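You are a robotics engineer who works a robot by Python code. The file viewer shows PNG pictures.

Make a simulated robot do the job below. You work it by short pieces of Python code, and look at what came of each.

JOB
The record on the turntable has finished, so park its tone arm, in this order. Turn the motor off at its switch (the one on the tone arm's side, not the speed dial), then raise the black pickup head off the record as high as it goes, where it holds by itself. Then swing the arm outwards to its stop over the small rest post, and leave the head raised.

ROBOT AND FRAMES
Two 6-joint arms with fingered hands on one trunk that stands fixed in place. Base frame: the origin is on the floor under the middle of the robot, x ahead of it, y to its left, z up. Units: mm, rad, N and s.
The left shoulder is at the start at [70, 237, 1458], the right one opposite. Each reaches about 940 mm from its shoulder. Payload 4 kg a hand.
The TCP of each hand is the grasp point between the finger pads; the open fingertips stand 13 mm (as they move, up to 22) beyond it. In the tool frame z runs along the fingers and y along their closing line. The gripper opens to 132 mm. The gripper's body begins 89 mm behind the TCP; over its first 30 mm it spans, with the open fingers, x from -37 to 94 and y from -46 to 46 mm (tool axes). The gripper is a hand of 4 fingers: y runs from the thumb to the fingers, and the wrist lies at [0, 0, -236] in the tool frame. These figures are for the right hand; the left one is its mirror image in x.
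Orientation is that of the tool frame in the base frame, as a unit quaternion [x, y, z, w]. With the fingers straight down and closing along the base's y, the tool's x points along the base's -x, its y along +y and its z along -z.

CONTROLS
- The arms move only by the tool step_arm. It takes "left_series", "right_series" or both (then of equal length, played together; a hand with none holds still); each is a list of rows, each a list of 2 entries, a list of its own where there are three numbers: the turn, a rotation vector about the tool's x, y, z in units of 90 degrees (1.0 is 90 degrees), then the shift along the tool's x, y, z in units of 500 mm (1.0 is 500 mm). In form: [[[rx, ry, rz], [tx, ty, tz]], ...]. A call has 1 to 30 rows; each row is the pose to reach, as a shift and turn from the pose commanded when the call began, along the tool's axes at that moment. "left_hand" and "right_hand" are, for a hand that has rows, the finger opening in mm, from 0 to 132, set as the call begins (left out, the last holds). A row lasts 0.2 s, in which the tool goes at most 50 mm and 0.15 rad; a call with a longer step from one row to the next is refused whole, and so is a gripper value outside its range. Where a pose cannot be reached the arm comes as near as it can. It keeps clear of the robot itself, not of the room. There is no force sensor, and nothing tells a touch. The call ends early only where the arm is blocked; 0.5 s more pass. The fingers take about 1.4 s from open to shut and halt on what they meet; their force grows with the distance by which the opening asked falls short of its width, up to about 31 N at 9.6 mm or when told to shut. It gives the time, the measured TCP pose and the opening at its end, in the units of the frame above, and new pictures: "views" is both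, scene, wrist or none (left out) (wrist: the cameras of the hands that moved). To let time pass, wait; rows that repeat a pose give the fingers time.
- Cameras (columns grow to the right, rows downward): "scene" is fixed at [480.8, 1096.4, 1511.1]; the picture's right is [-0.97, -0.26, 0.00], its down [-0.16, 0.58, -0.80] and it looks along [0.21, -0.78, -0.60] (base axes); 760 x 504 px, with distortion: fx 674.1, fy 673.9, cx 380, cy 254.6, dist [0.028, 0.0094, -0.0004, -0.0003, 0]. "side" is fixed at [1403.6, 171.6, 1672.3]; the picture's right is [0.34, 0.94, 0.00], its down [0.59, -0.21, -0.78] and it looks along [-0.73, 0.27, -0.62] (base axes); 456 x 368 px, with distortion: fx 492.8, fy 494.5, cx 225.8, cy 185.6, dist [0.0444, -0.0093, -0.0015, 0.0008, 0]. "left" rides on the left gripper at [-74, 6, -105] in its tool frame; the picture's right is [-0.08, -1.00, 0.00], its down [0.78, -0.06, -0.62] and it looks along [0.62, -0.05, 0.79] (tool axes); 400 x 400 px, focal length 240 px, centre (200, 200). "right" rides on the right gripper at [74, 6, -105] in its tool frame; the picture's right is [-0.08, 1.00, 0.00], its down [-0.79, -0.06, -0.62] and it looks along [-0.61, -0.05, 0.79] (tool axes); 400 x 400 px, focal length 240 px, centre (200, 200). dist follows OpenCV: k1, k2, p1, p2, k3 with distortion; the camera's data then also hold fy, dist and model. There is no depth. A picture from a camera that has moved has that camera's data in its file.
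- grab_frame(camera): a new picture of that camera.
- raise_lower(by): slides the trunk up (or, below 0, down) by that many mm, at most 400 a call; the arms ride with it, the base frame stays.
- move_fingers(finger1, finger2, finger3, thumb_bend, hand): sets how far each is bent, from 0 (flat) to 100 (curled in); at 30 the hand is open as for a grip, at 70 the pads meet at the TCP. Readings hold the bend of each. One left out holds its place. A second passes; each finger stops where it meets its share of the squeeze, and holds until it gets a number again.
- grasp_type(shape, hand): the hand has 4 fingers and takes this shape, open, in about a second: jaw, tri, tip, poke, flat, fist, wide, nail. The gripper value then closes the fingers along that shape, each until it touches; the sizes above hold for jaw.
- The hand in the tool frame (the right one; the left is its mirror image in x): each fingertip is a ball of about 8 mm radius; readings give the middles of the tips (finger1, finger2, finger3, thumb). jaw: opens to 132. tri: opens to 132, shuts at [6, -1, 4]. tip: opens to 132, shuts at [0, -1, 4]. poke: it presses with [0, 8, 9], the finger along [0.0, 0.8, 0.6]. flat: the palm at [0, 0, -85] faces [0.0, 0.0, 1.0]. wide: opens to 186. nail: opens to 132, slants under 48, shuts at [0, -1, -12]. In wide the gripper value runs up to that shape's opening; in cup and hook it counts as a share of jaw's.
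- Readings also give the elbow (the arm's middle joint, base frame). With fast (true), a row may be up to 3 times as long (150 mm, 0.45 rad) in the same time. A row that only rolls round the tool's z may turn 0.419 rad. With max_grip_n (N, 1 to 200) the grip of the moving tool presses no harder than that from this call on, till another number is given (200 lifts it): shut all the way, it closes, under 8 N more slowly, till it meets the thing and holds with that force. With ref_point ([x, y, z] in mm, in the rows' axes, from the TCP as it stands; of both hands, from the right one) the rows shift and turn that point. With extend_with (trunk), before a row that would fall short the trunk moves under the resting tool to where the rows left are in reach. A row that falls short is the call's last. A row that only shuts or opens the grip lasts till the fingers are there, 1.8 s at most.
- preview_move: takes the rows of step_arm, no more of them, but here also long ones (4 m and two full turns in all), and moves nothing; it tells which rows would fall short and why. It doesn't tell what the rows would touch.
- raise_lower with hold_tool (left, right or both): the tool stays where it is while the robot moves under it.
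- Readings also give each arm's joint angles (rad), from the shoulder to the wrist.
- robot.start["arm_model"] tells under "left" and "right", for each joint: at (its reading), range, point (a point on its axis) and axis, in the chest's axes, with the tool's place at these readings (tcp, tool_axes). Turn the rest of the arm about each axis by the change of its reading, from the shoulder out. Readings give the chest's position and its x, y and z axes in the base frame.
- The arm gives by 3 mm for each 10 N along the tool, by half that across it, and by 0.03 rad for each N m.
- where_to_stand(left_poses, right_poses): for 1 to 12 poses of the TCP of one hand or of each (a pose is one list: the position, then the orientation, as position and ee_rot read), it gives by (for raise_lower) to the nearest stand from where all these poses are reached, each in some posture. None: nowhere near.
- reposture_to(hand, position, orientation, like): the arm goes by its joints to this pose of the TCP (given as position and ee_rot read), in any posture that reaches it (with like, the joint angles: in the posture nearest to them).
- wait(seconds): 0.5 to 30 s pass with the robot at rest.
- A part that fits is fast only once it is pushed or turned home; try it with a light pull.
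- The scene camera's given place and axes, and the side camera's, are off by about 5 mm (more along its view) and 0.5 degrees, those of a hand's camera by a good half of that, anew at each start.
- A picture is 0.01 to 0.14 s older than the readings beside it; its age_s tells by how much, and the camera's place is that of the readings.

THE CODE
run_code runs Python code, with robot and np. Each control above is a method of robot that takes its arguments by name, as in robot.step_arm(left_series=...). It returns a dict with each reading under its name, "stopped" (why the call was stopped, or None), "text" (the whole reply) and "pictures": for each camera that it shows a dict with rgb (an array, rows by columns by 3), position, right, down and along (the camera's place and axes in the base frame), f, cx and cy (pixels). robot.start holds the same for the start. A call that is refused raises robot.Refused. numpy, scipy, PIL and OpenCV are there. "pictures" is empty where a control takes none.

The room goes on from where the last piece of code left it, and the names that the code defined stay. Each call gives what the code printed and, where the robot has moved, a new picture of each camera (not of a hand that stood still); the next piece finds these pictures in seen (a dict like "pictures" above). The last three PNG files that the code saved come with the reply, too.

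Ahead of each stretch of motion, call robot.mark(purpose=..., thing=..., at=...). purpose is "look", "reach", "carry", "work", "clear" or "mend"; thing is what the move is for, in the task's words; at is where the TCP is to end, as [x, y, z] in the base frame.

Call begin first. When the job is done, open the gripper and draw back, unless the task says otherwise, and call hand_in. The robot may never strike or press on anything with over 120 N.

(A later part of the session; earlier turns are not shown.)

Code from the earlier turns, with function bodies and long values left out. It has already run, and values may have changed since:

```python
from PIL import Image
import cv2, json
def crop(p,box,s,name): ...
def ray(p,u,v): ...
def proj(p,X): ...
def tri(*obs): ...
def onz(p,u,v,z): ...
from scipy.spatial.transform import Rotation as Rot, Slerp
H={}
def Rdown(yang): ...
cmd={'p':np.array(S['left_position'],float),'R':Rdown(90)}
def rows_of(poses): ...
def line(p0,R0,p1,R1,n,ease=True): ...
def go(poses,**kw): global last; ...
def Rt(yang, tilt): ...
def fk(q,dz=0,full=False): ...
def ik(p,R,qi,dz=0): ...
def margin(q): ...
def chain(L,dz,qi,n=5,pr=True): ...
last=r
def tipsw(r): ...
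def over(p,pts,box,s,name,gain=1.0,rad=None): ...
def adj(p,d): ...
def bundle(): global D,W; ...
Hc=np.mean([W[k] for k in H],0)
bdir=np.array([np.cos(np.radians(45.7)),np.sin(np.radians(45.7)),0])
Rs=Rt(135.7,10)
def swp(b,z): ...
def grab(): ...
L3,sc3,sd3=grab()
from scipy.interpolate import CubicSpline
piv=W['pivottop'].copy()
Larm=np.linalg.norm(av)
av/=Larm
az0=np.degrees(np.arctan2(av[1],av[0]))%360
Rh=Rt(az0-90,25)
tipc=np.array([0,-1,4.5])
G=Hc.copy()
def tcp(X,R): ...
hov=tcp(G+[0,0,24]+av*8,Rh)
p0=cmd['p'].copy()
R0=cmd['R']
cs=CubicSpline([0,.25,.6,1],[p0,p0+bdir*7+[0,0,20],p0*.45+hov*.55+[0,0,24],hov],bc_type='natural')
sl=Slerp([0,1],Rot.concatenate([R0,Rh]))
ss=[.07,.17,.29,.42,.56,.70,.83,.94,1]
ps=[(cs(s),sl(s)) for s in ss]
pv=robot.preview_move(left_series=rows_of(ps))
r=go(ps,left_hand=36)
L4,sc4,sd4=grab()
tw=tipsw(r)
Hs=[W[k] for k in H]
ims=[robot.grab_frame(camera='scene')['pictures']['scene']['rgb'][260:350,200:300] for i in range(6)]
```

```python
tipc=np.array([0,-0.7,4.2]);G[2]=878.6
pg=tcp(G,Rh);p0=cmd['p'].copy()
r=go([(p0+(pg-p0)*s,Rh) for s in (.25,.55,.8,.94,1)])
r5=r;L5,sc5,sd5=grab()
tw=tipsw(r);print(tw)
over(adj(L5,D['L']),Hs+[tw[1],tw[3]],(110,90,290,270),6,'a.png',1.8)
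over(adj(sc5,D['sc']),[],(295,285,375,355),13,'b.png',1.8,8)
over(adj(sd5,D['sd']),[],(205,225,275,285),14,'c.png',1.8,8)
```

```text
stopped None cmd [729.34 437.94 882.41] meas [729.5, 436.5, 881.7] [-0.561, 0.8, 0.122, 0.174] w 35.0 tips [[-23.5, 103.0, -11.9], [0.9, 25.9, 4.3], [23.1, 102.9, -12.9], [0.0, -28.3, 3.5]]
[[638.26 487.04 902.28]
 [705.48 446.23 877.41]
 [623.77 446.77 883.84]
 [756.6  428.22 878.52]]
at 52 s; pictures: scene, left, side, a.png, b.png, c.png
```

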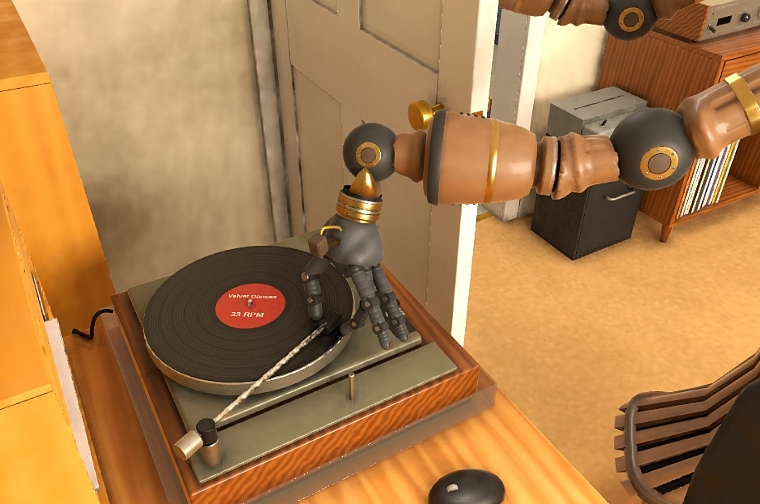

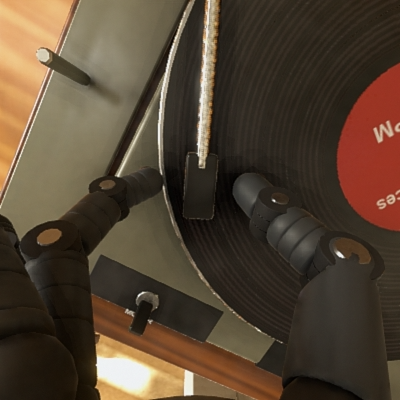

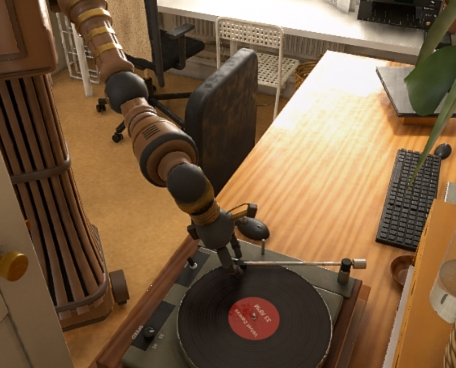

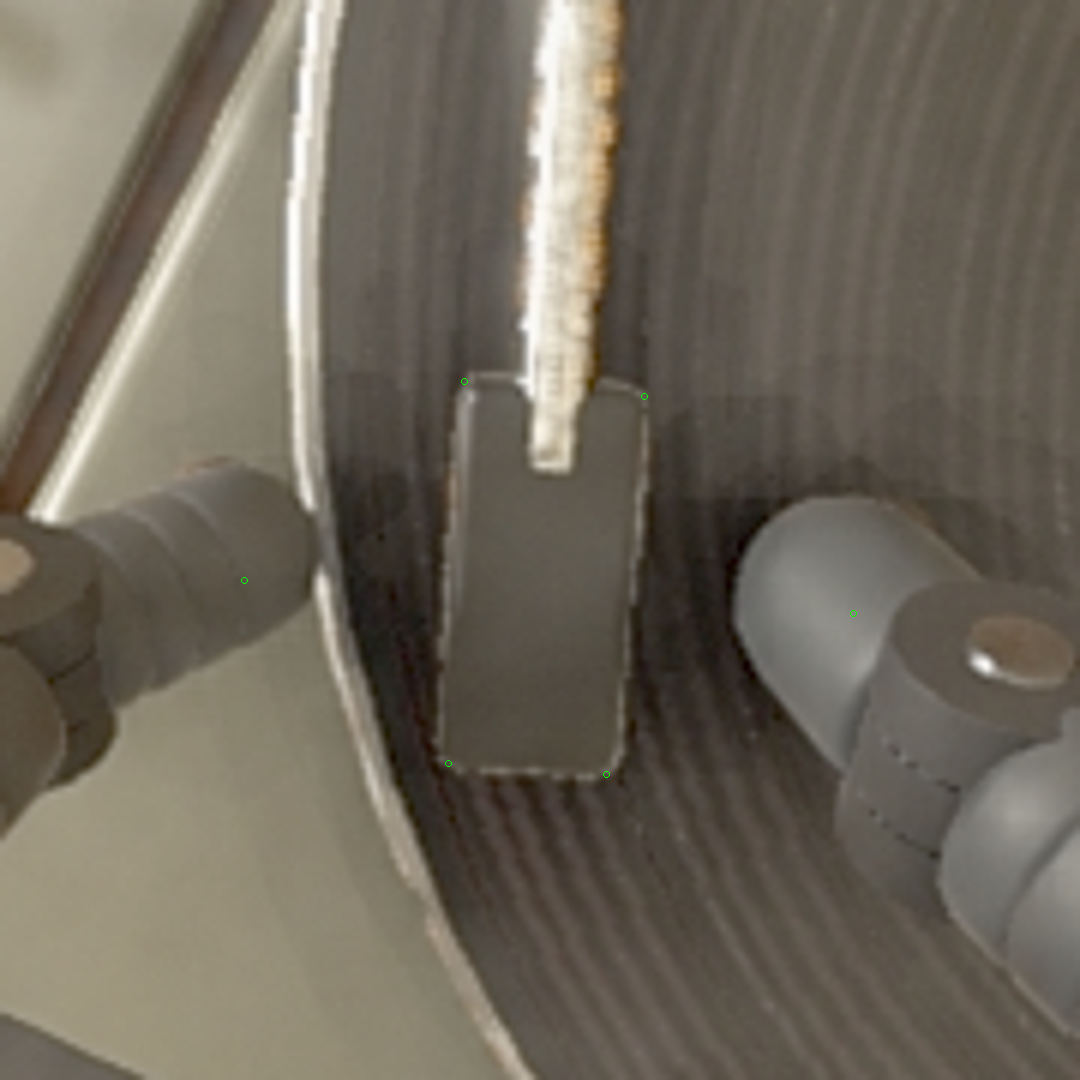

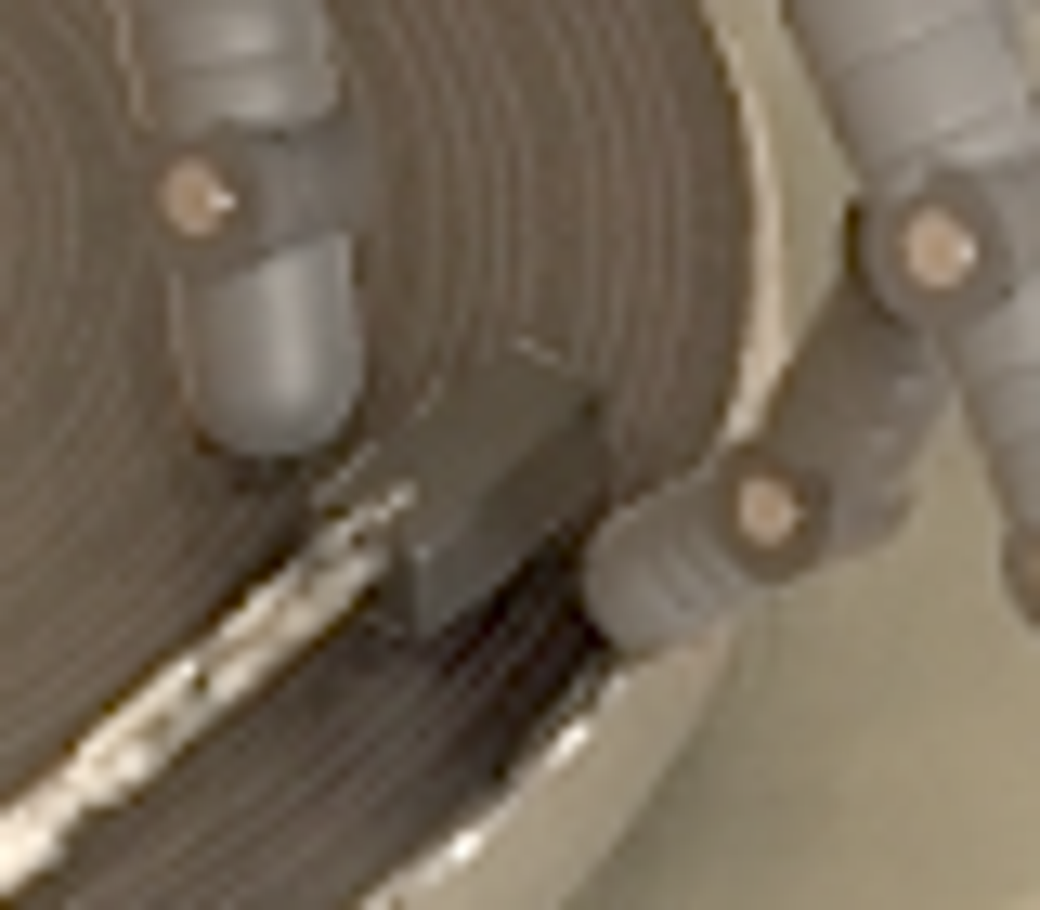

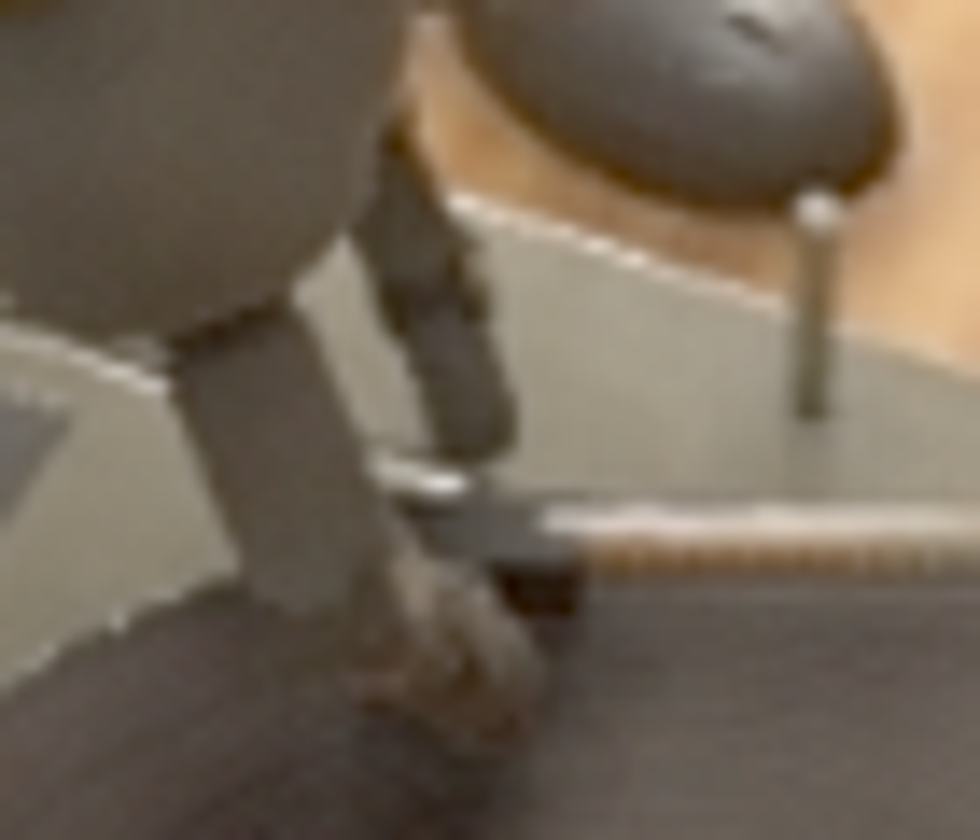

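```python
pg2=pg+Rh.apply([0,-0.7,0])
r=go([(pg2,Rh)]*5,left_hand=0,max_grip_n=6)
r6=r;L6,sc6,sd6=grab()
over(adj(L6,D['L']),Hs,(110,90,290,270),6,'a.png',1.8)
over(adj(sc6,D['sc']),Hs,(295,285,375,355),13,'b.png',1.8)
```

```text
stopped None cmd [730.   437.7  882.41] meas [729.9, 436.0, 881.2] [-0.56, 0.801, 0.122, 0.174] w 11.6 tips [[-23.1, 84.8, 1.0], [0.0, 13.0, 4.6], [22.9, 78.5, 3.4], [0.1, -16.5, 4.1]]
at 54 s; pictures: scene, left, side, a.png, b.png
```

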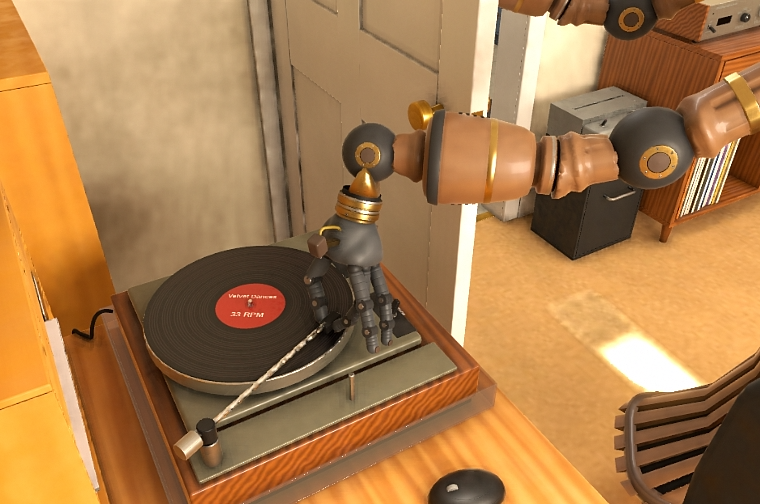

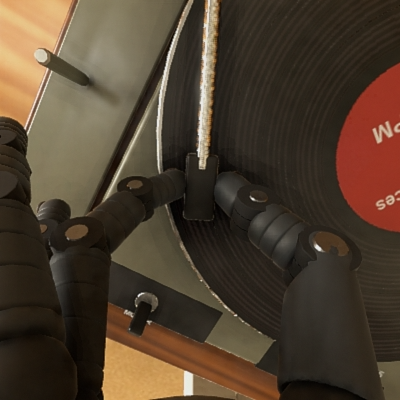

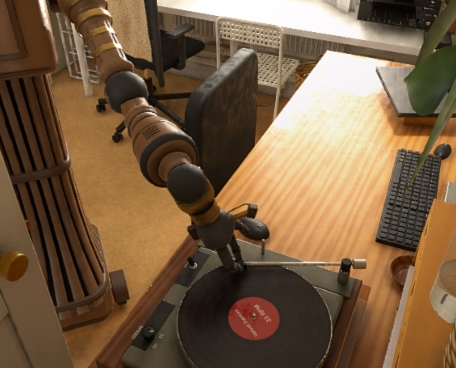

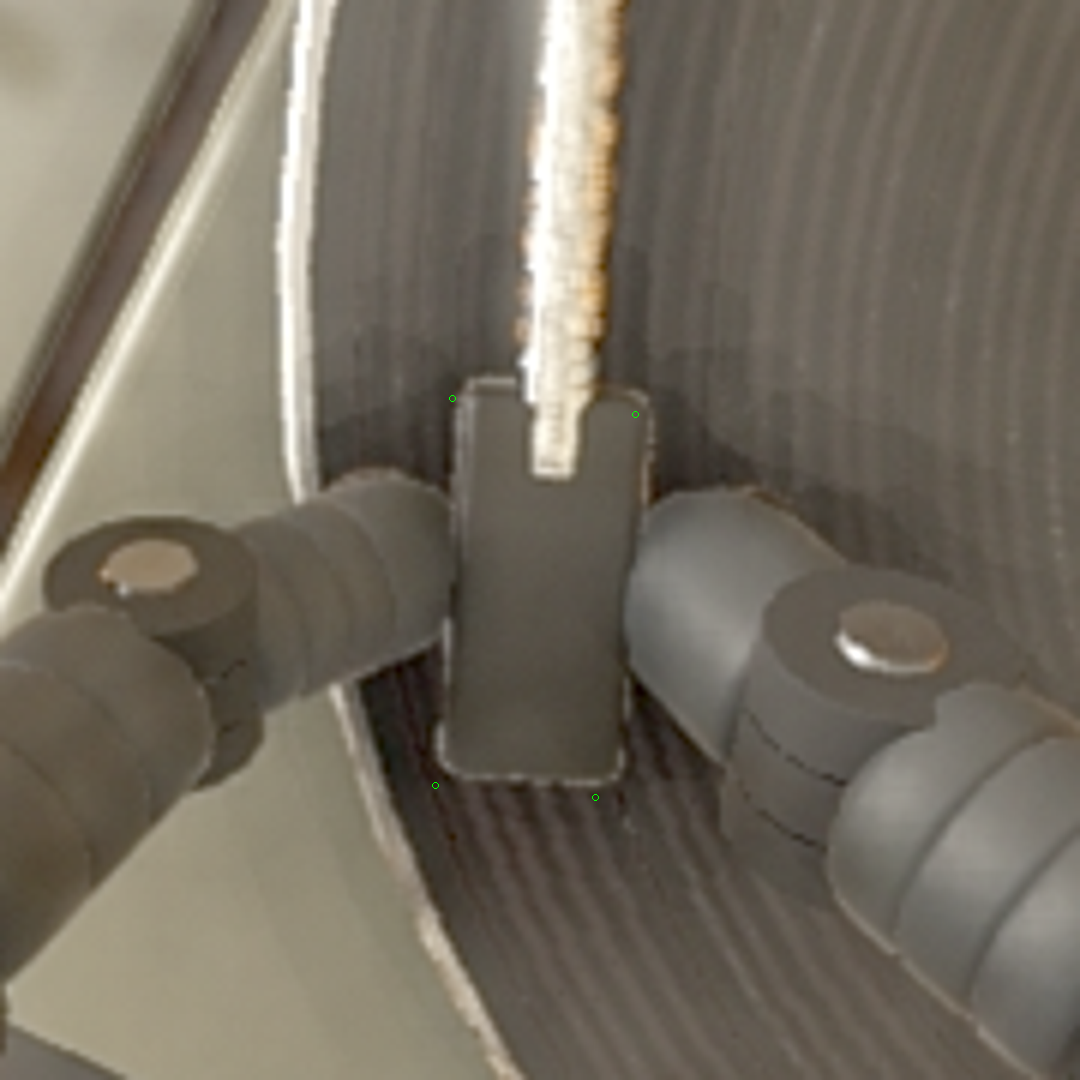

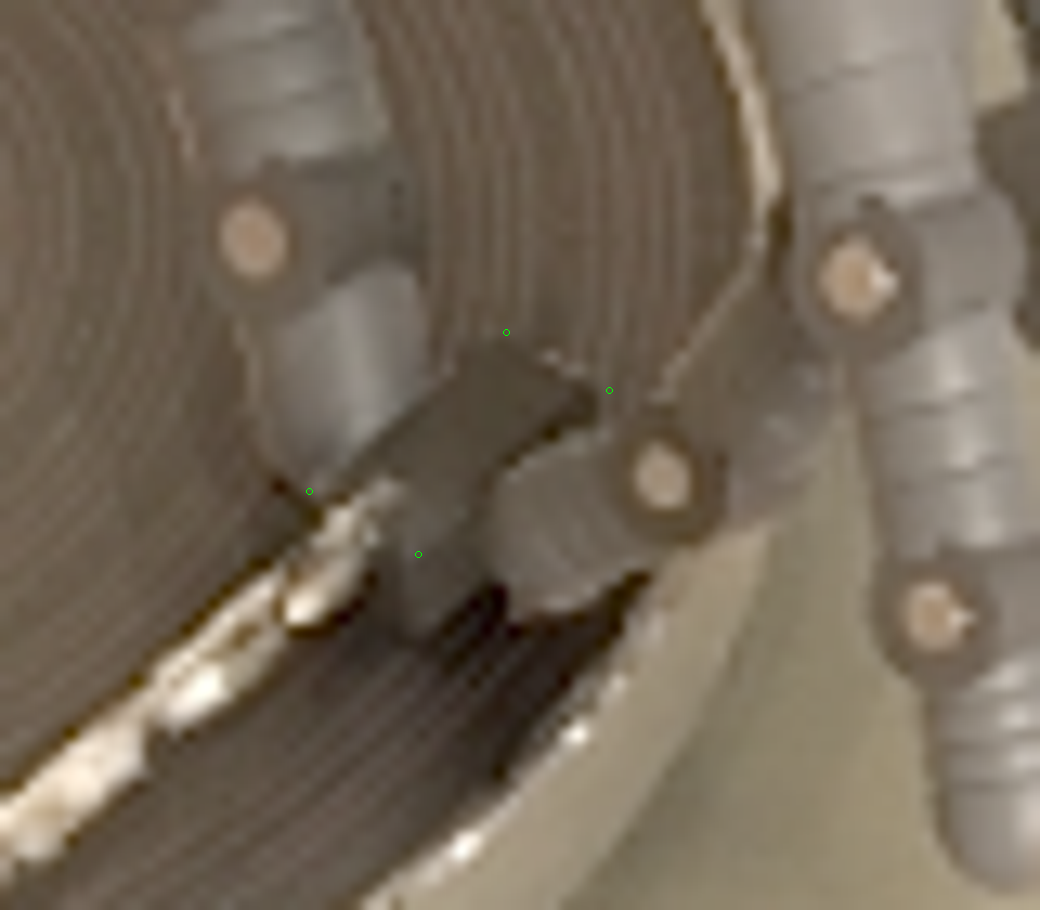

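```python
from scipy.ndimage import map_coordinates
pgr=cmd['p'].copy();Rgr=cmd['R']
nrm=np.cross(av,[0,0,1])
def armrot(th,ph=0): return Rot.from_rotvec([0,0,np.radians(ph)])*Rot.from_rotvec(nrm*np.radians(th))
def armpose(th,ph=0):
    Q=armrot(th,ph);return piv+Q.apply(pgr-piv),Q*Rgr
def tubept(s,th,ph=0): return piv+armrot(th,ph).apply(av*s)
def tube_off(p,c,th,ph=0,ss=np.linspace(130,195,40),w=7):
    pa=adj(p,D[c]);g=p['rgb'].astype(float).max(2);o=[]
    for s in ss:
        u=proj(pa,tubept(s,th,ph));t=proj(pa,tubept(s+5,th,ph))-u;t/=np.linalg.norm(t);n=np.array([-t[1],t[0]])
        k=(proj(pa,tubept(s,th+1,ph))-u)@n
        a=np.linspace(-w,w,57);v=map_coordinates(g,[(u[1]+a*n[1]),(u[0]+a*n[0])],order=1)
        bg=np.percentile(v,25);m=np.clip((v-bg-15)/35,0,1)
        if m.sum()>4:o.append((m@a/m.sum())/k)
    return np.median(o),len(o)
print(tube_off(sc6,'sc',0),tube_off(sd6,'sd',0),tube_off(sc5,'sc',0),tube_off(sd5,'sd',0))
b_sc,b_sd=tube_off(sc6,'sc',0)[0],tube_off(sd6,'sd',0)[0]
mask=np.zeros((400,400),np.uint8);mask[150:223,188:215]=1
def headshift(L):
    g=lambda p:cv2.GaussianBlur(np.sqrt(p['rgb'].astype(np.float32).mean(2)),(0,0),.8)
    a=g(L6)[146:226,182:222];b=g(L)[136:236,172:232]
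    res=cv2.matchTemplate(b,a,cv2.TM_CCOEFF_NORMED);y,x=np.unravel_index(res.argmax(),res.shape)
    def sp(v): return .5*(v[0]-v[2])/(v[0]-2*v[1]+v[2]) if len(v)==3 else 0
    return np.array([x-10+sp(res[y,x-1:x+2]),y-10+sp(res[y-1:y+2,x]),res.max()])
def check(th,ph=0,save=True):
    global Lk,sck,sdk
    Lk,sck,sdk=grab()
    print('cmd th',th,'scene th %.2f side th %.2f'%(th+tube_off(sck,'sc',th,ph)[0]-b_sc,th+tube_off(sdk,'sd',th,ph)[0]-b_sd),'head shift',headshift(Lk))
    if save:
        over(Lk,[],(110,90,290,270),5,'a.png',1.8)
        over(adj(sck,D['sc']),[tubept(s,th,ph) for s in (-40,0,50,100,150,200)],(160,250,400,480),5,'b.png',1.5)
robot.mark(purpose='work',thing='pickup head',at=list(map(float,armpose(10)[0])))
r=go([armpose(t) for t in (.6,1.4,2.2,3)]);check(3)
```

```text
(np.float64(1.6589411775361838), 40) (np.float64(3.647049998710343), 40) (np.float64(1.2368805225832085), 40) (np.float64(3.6011921578043706), 40)
stopped None cmd [730.18 438.21 894.56] meas [731.1, 436.9, 893.8] [-0.563, 0.804, 0.108, 0.157] w 11.5 tips [[-23.1, 78.5, 4.1], [0.0, 13.0, 4.6], [23.1, 77.4, 3.2], [0.1, -16.5, 4.1]]
cmd th 3 scene th 3.55 side th 2.66 head shift [-0.17  0.66  0.96]
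at 55 s; pictures: scene, left, side, a.png, b.png
```

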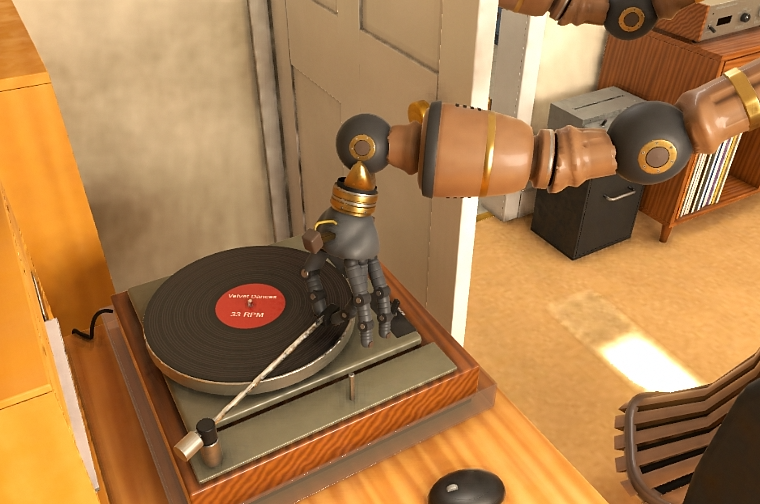

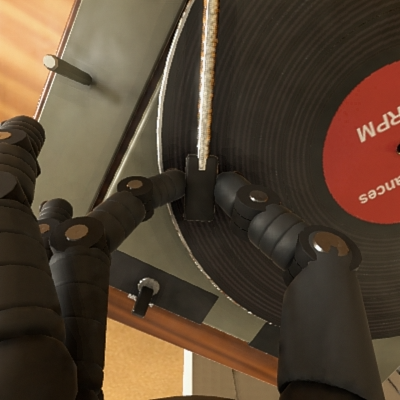

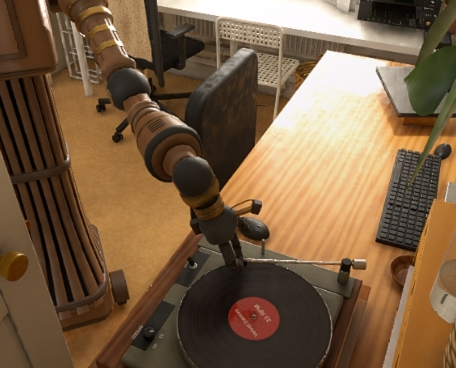

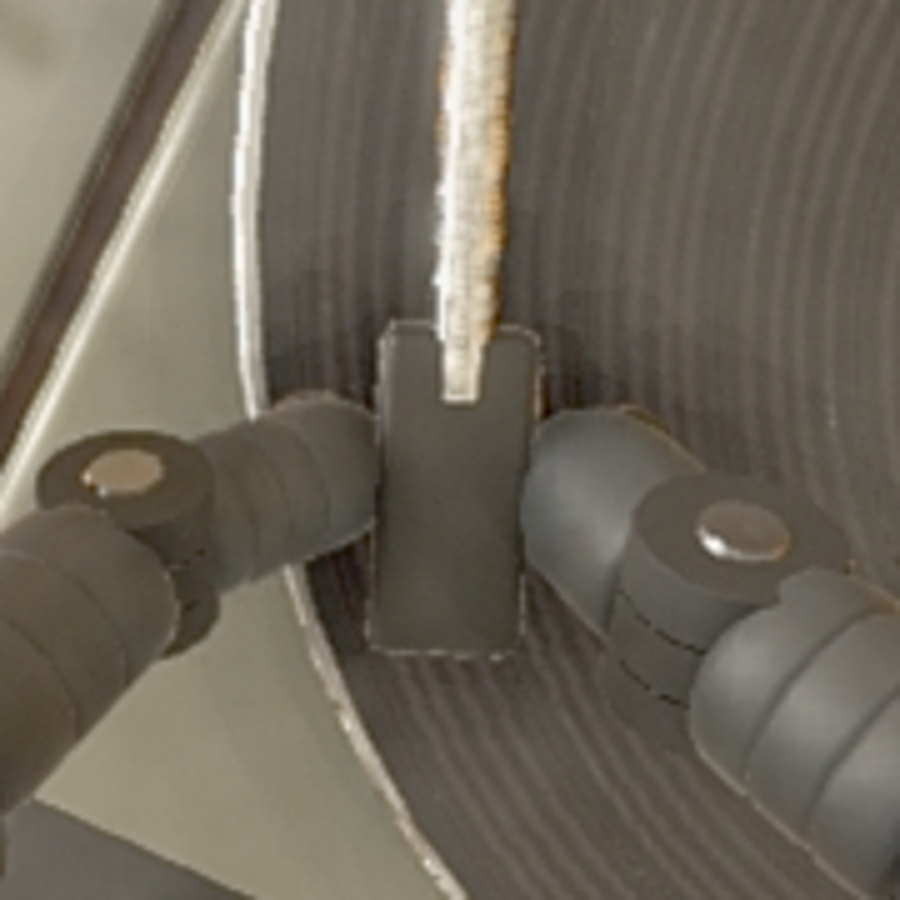

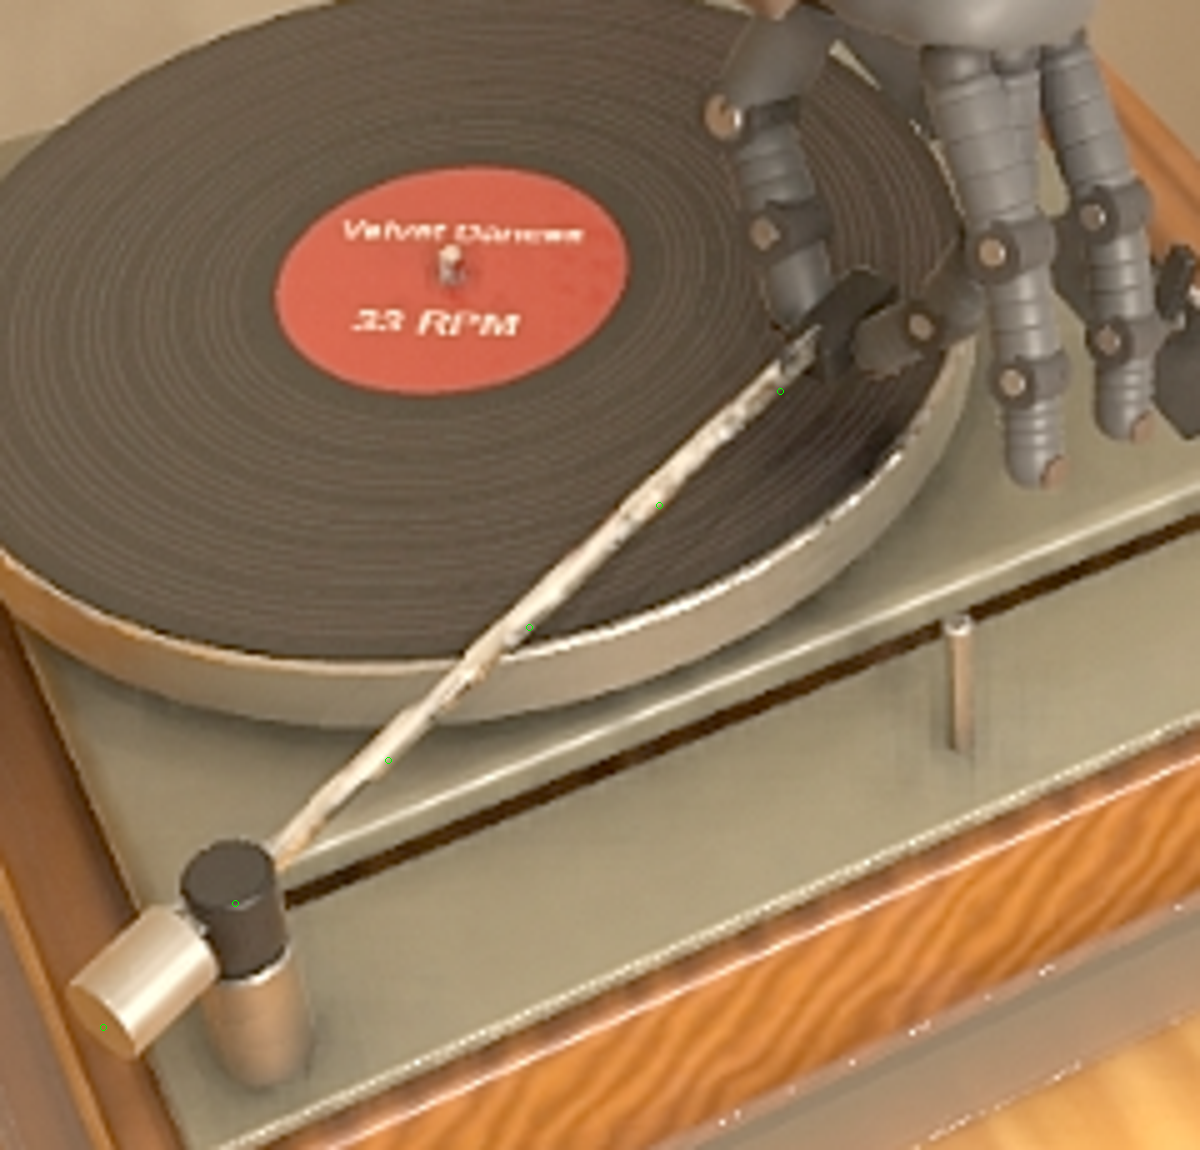

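```python
piv[2]=881
b_sc,b_sd=tube_off(sc6,'sc',0)[0],tube_off(sd6,'sd',0)[0];print(b_sc,b_sd)
th=3;prev=th+tube_off(sck,'sc',th)[0]-b_sc;print(prev)
def lift_until(thmax,d=1.5):
    global th,prev
    while th<thmax:
        r=go([armpose(th+d/2),armpose(th+d)]);th+=d
        check(th)
        now=th+tube_off(sck,'sc',th)[0]-b_sc;hs=headshift(Lk)
        gain=now-prev;prev=now
        if r['stopped'] or gain<d-0.45 or np.hypot(hs[0],hs[1]-.66)>1.3 or r['left_grip_width']<10: print('halt',gain);break
lift_until(12)
```

```text
0.5497584606323057 3.113419934515823
3.5295323026025334
stopped None cmd [730.28 438.47 900.63] meas [730.8, 437.7, 901.2] [-0.565, 0.806, 0.103, 0.147] w 11.5 tips [[-23.1, 78.5, 4.1], [0.0, 13.0, 4.6], [23.1, 77.4, 3.2], [0.1, -16.5, 4.1]]
cmd th 4.5 scene th 4.57 side th 4.29 head shift [-0.02 -0.1   0.95]
halt 1.0406679346469105
at 56 s; pictures: scene, left, side, a.png, b.png
```

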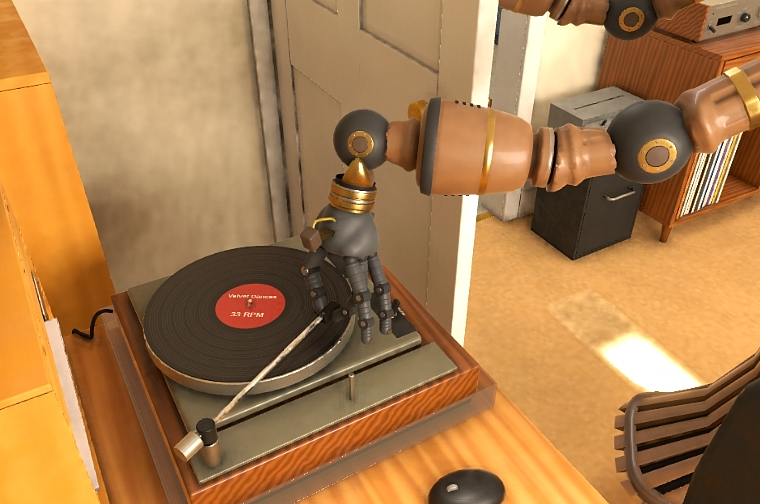

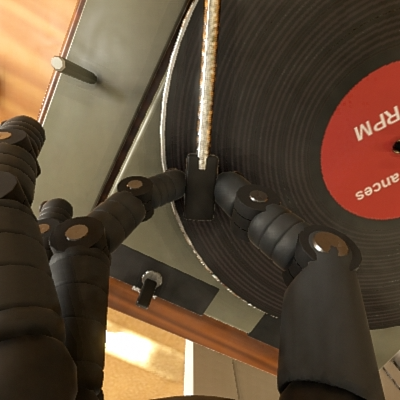

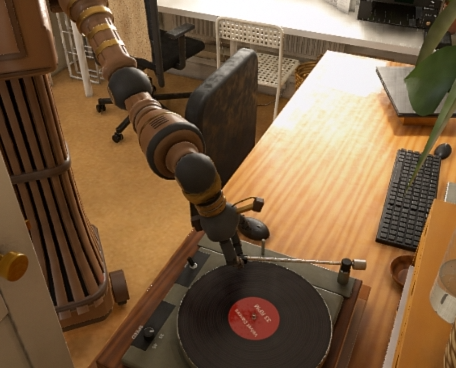

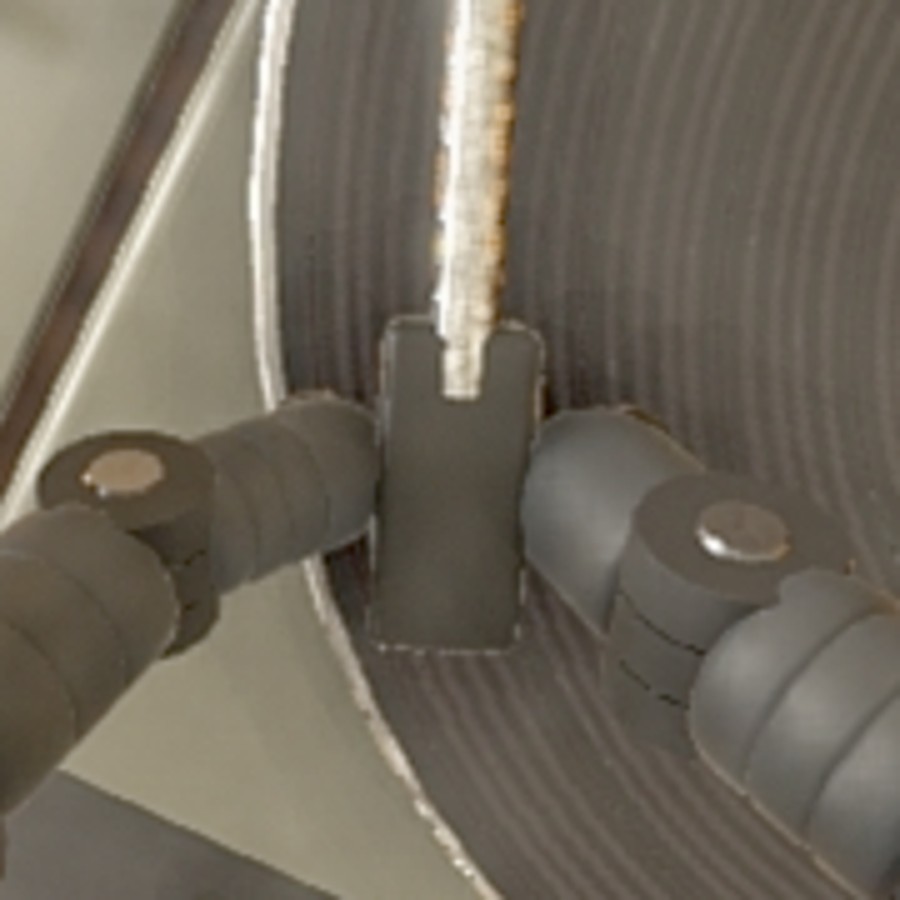

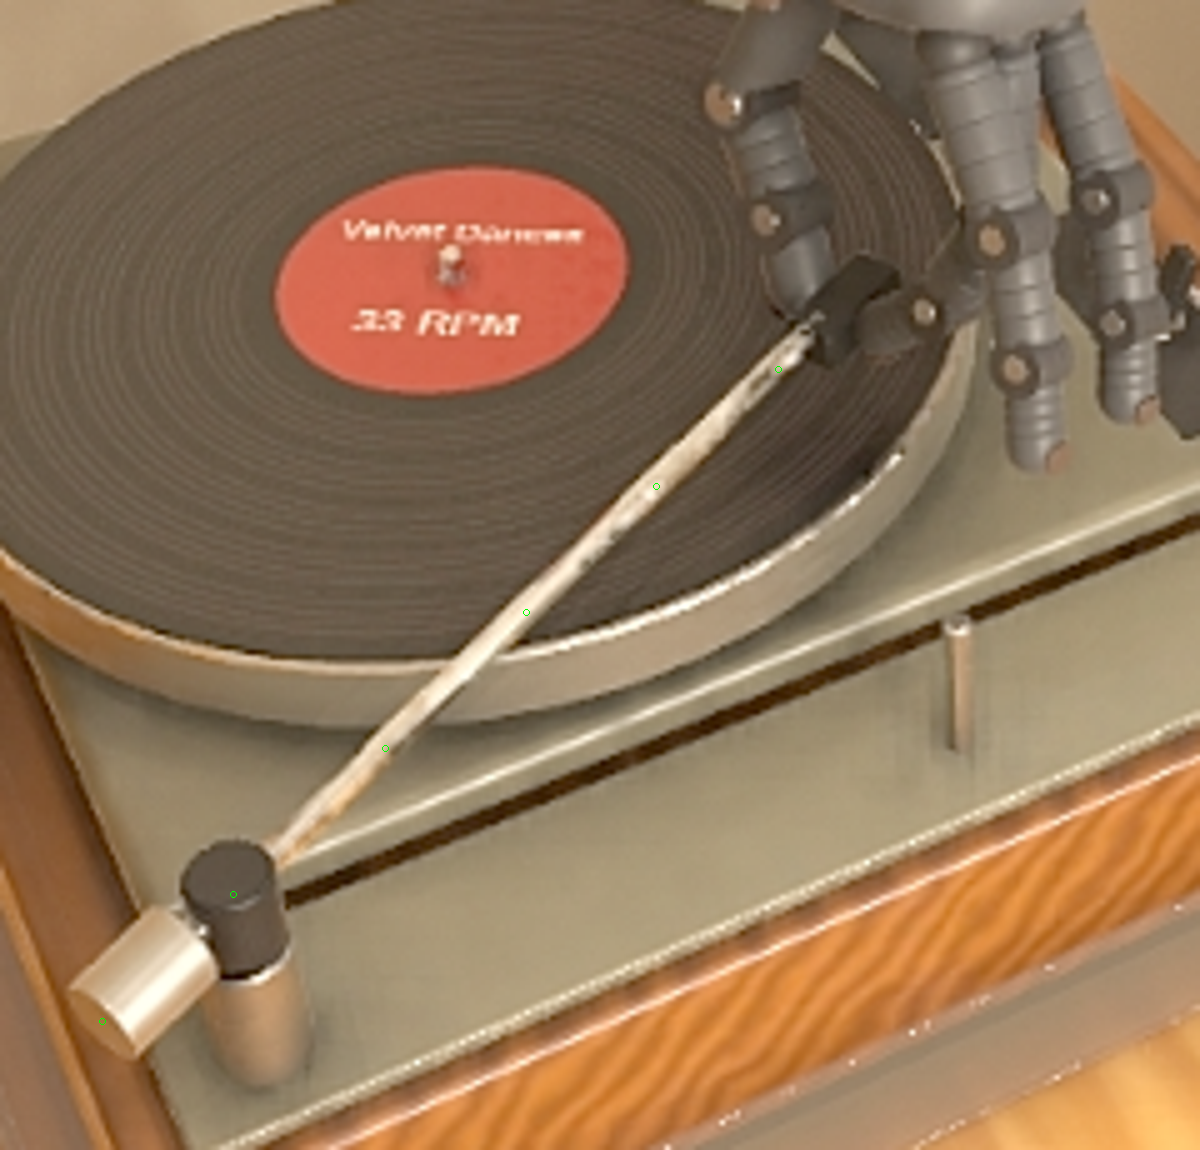

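```python
def lift_until(thmax,d=1.5):
    global th
    while th<thmax:
        r=go([armpose(th+d/2),armpose(th+d)]);th+=d
        check(th)
        lag=-(0.6*(tube_off(sck,'sc',th)[0]-b_sc)+0.4*(tube_off(sdk,'sd',th)[0]-b_sd));hs=headshift(Lk)
        print('  lag %.2f'%lag)
        if r['stopped'] or lag>0.5 or np.hypot(hs[0],hs[1])>1.6 or r['left_grip_width']<10: print('halt');break
lift_until(13)
```

```text
stopped None cmd [730.48 439.03 906.68] meas [730.8, 438.6, 905.1] [-0.566, 0.809, 0.093, 0.132] w 10.9 tips [[-23.1, 78.5, 4.1], [0.0, 13.0, 4.6], [23.1, 77.4, 3.2], [-0.6, -17.4, 3.9]]
cmd th 6.0 scene th 4.96 side th 4.82 head shift [ 0.14 -1.04  0.9 ]
  lag 1.10
halt
at 57 s; pictures: scene, left, side, a.png, b.png
```

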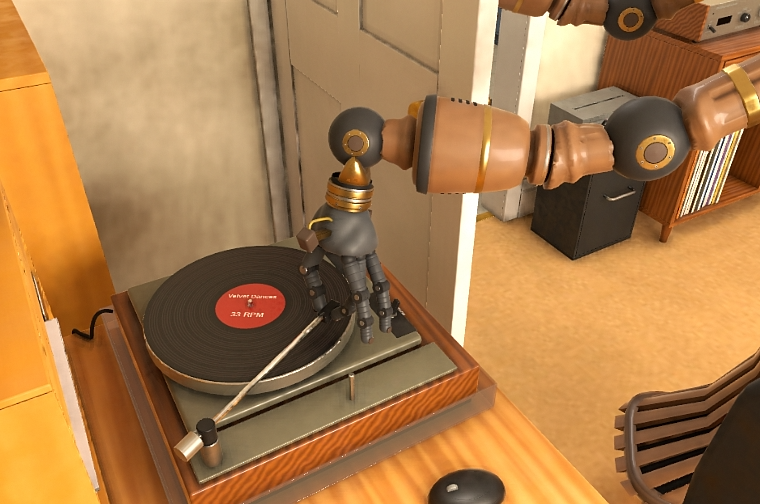

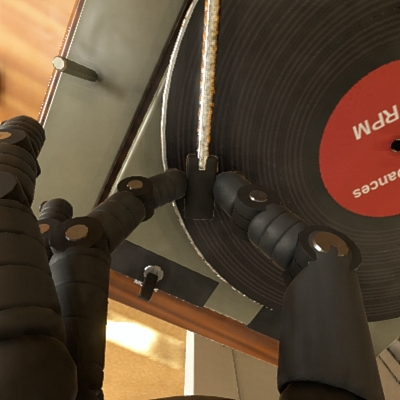

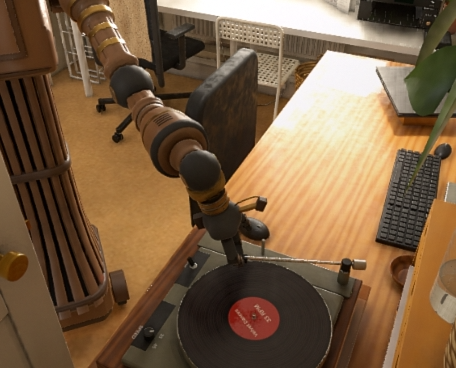

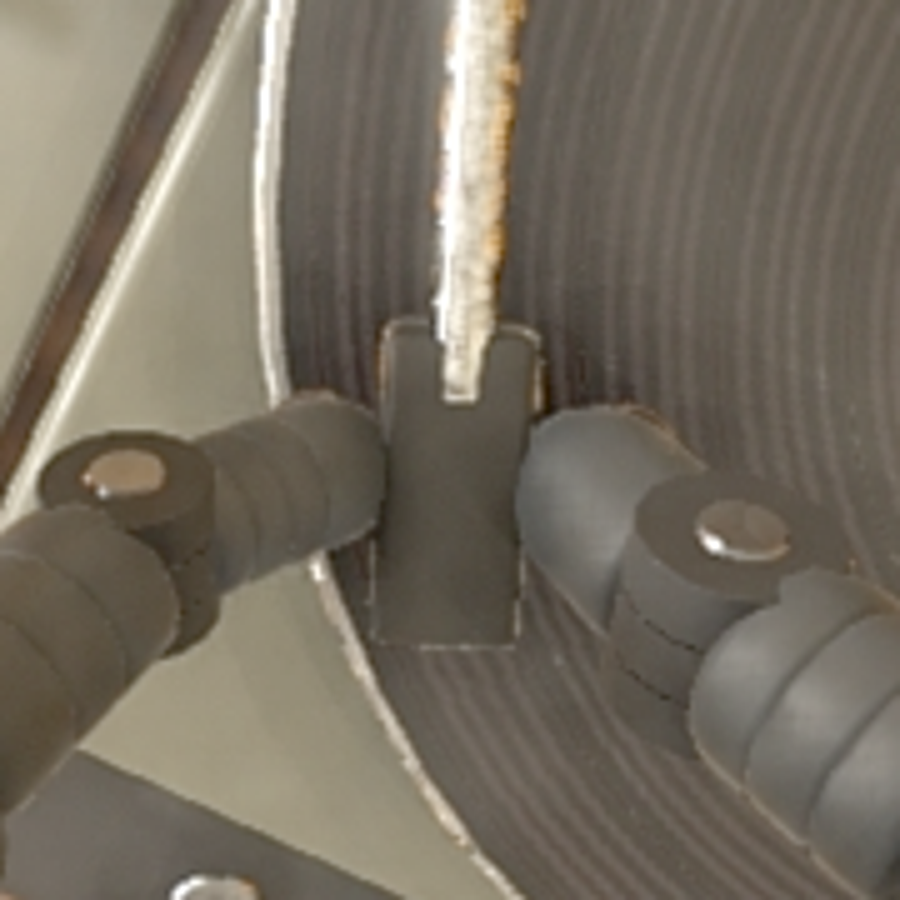

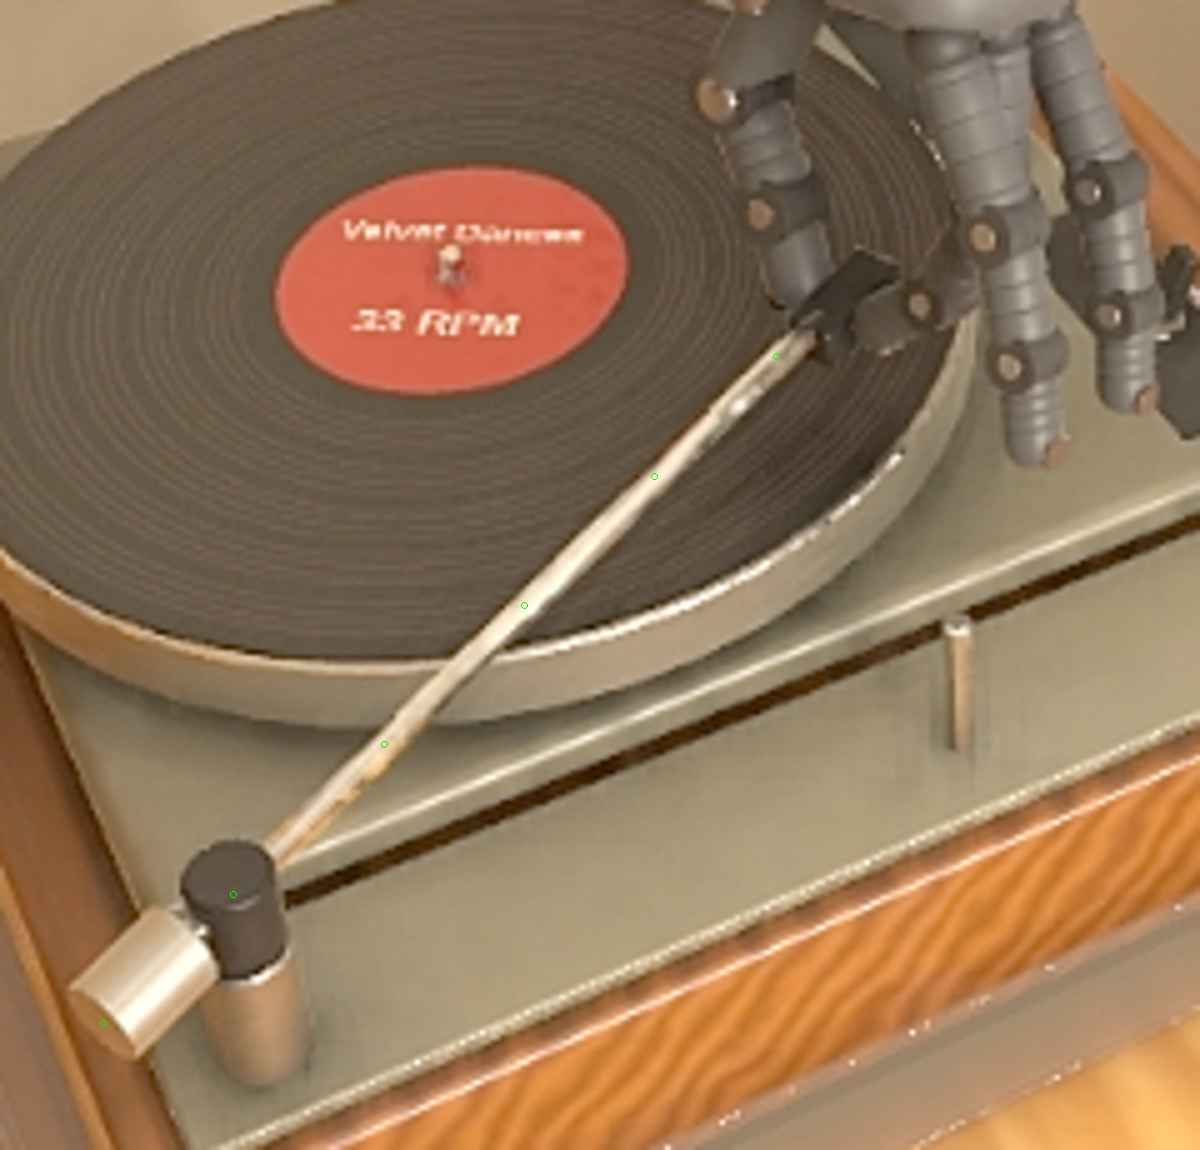

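```python
L7,sc7,sd7=Lk,sck,sdk
check(6,save=False);check(6,save=False)
a=over(L6,[],(165,145,240,230),7,None,2.0);b=over(L7,[],(165,145,240,230),7,None,2.0);c=over(Lk,[],(165,145,240,230),7,None,2.0)
Image.fromarray(np.hstack([a,b,c])).save('a.png')
a=over(sc6,[],(305,295,365,345),12,None,2.0);b=over(sck,[],(305,283,365,333),12,None,2.0)
Image.fromarray(np.hstack([a,b])).save('b.png')
pv_=W['posttop']-piv;print('post azimuth',np.degrees(np.arctan2(pv_[1],pv_[0]))%360-az0,np.hypot(*pv_[:2]))
print(last['left_joint angles'])
print(robot.preview_move(left_series=rows_of([armpose(5.7,p) for p in np.linspace(-3,-30,10)]))['text'])
```

```text
cmd th 6 scene th 4.96 side th 4.81 head shift [ 0.14 -1.07  0.9 ]
cmd th 6 scene th 4.96 side th 4.80 head shift [ 0.14 -1.06  0.9 ]
post azimuth -25.00727193644215 190.1928852208066
[0.909, 0.206, 0.0, 0.7, -0.161, -1.464, 2.642]
every row is in reach
left fingertips at the last pose, as now bent (base frame): [[599.0, 582.0, 909.0], [625.0, 518.0, 901.0], [566.0, 554.0, 894.0], [644.0, 495.0, 902.0]]
at 57 s; pictures: scene, side, a.png, b.png
```

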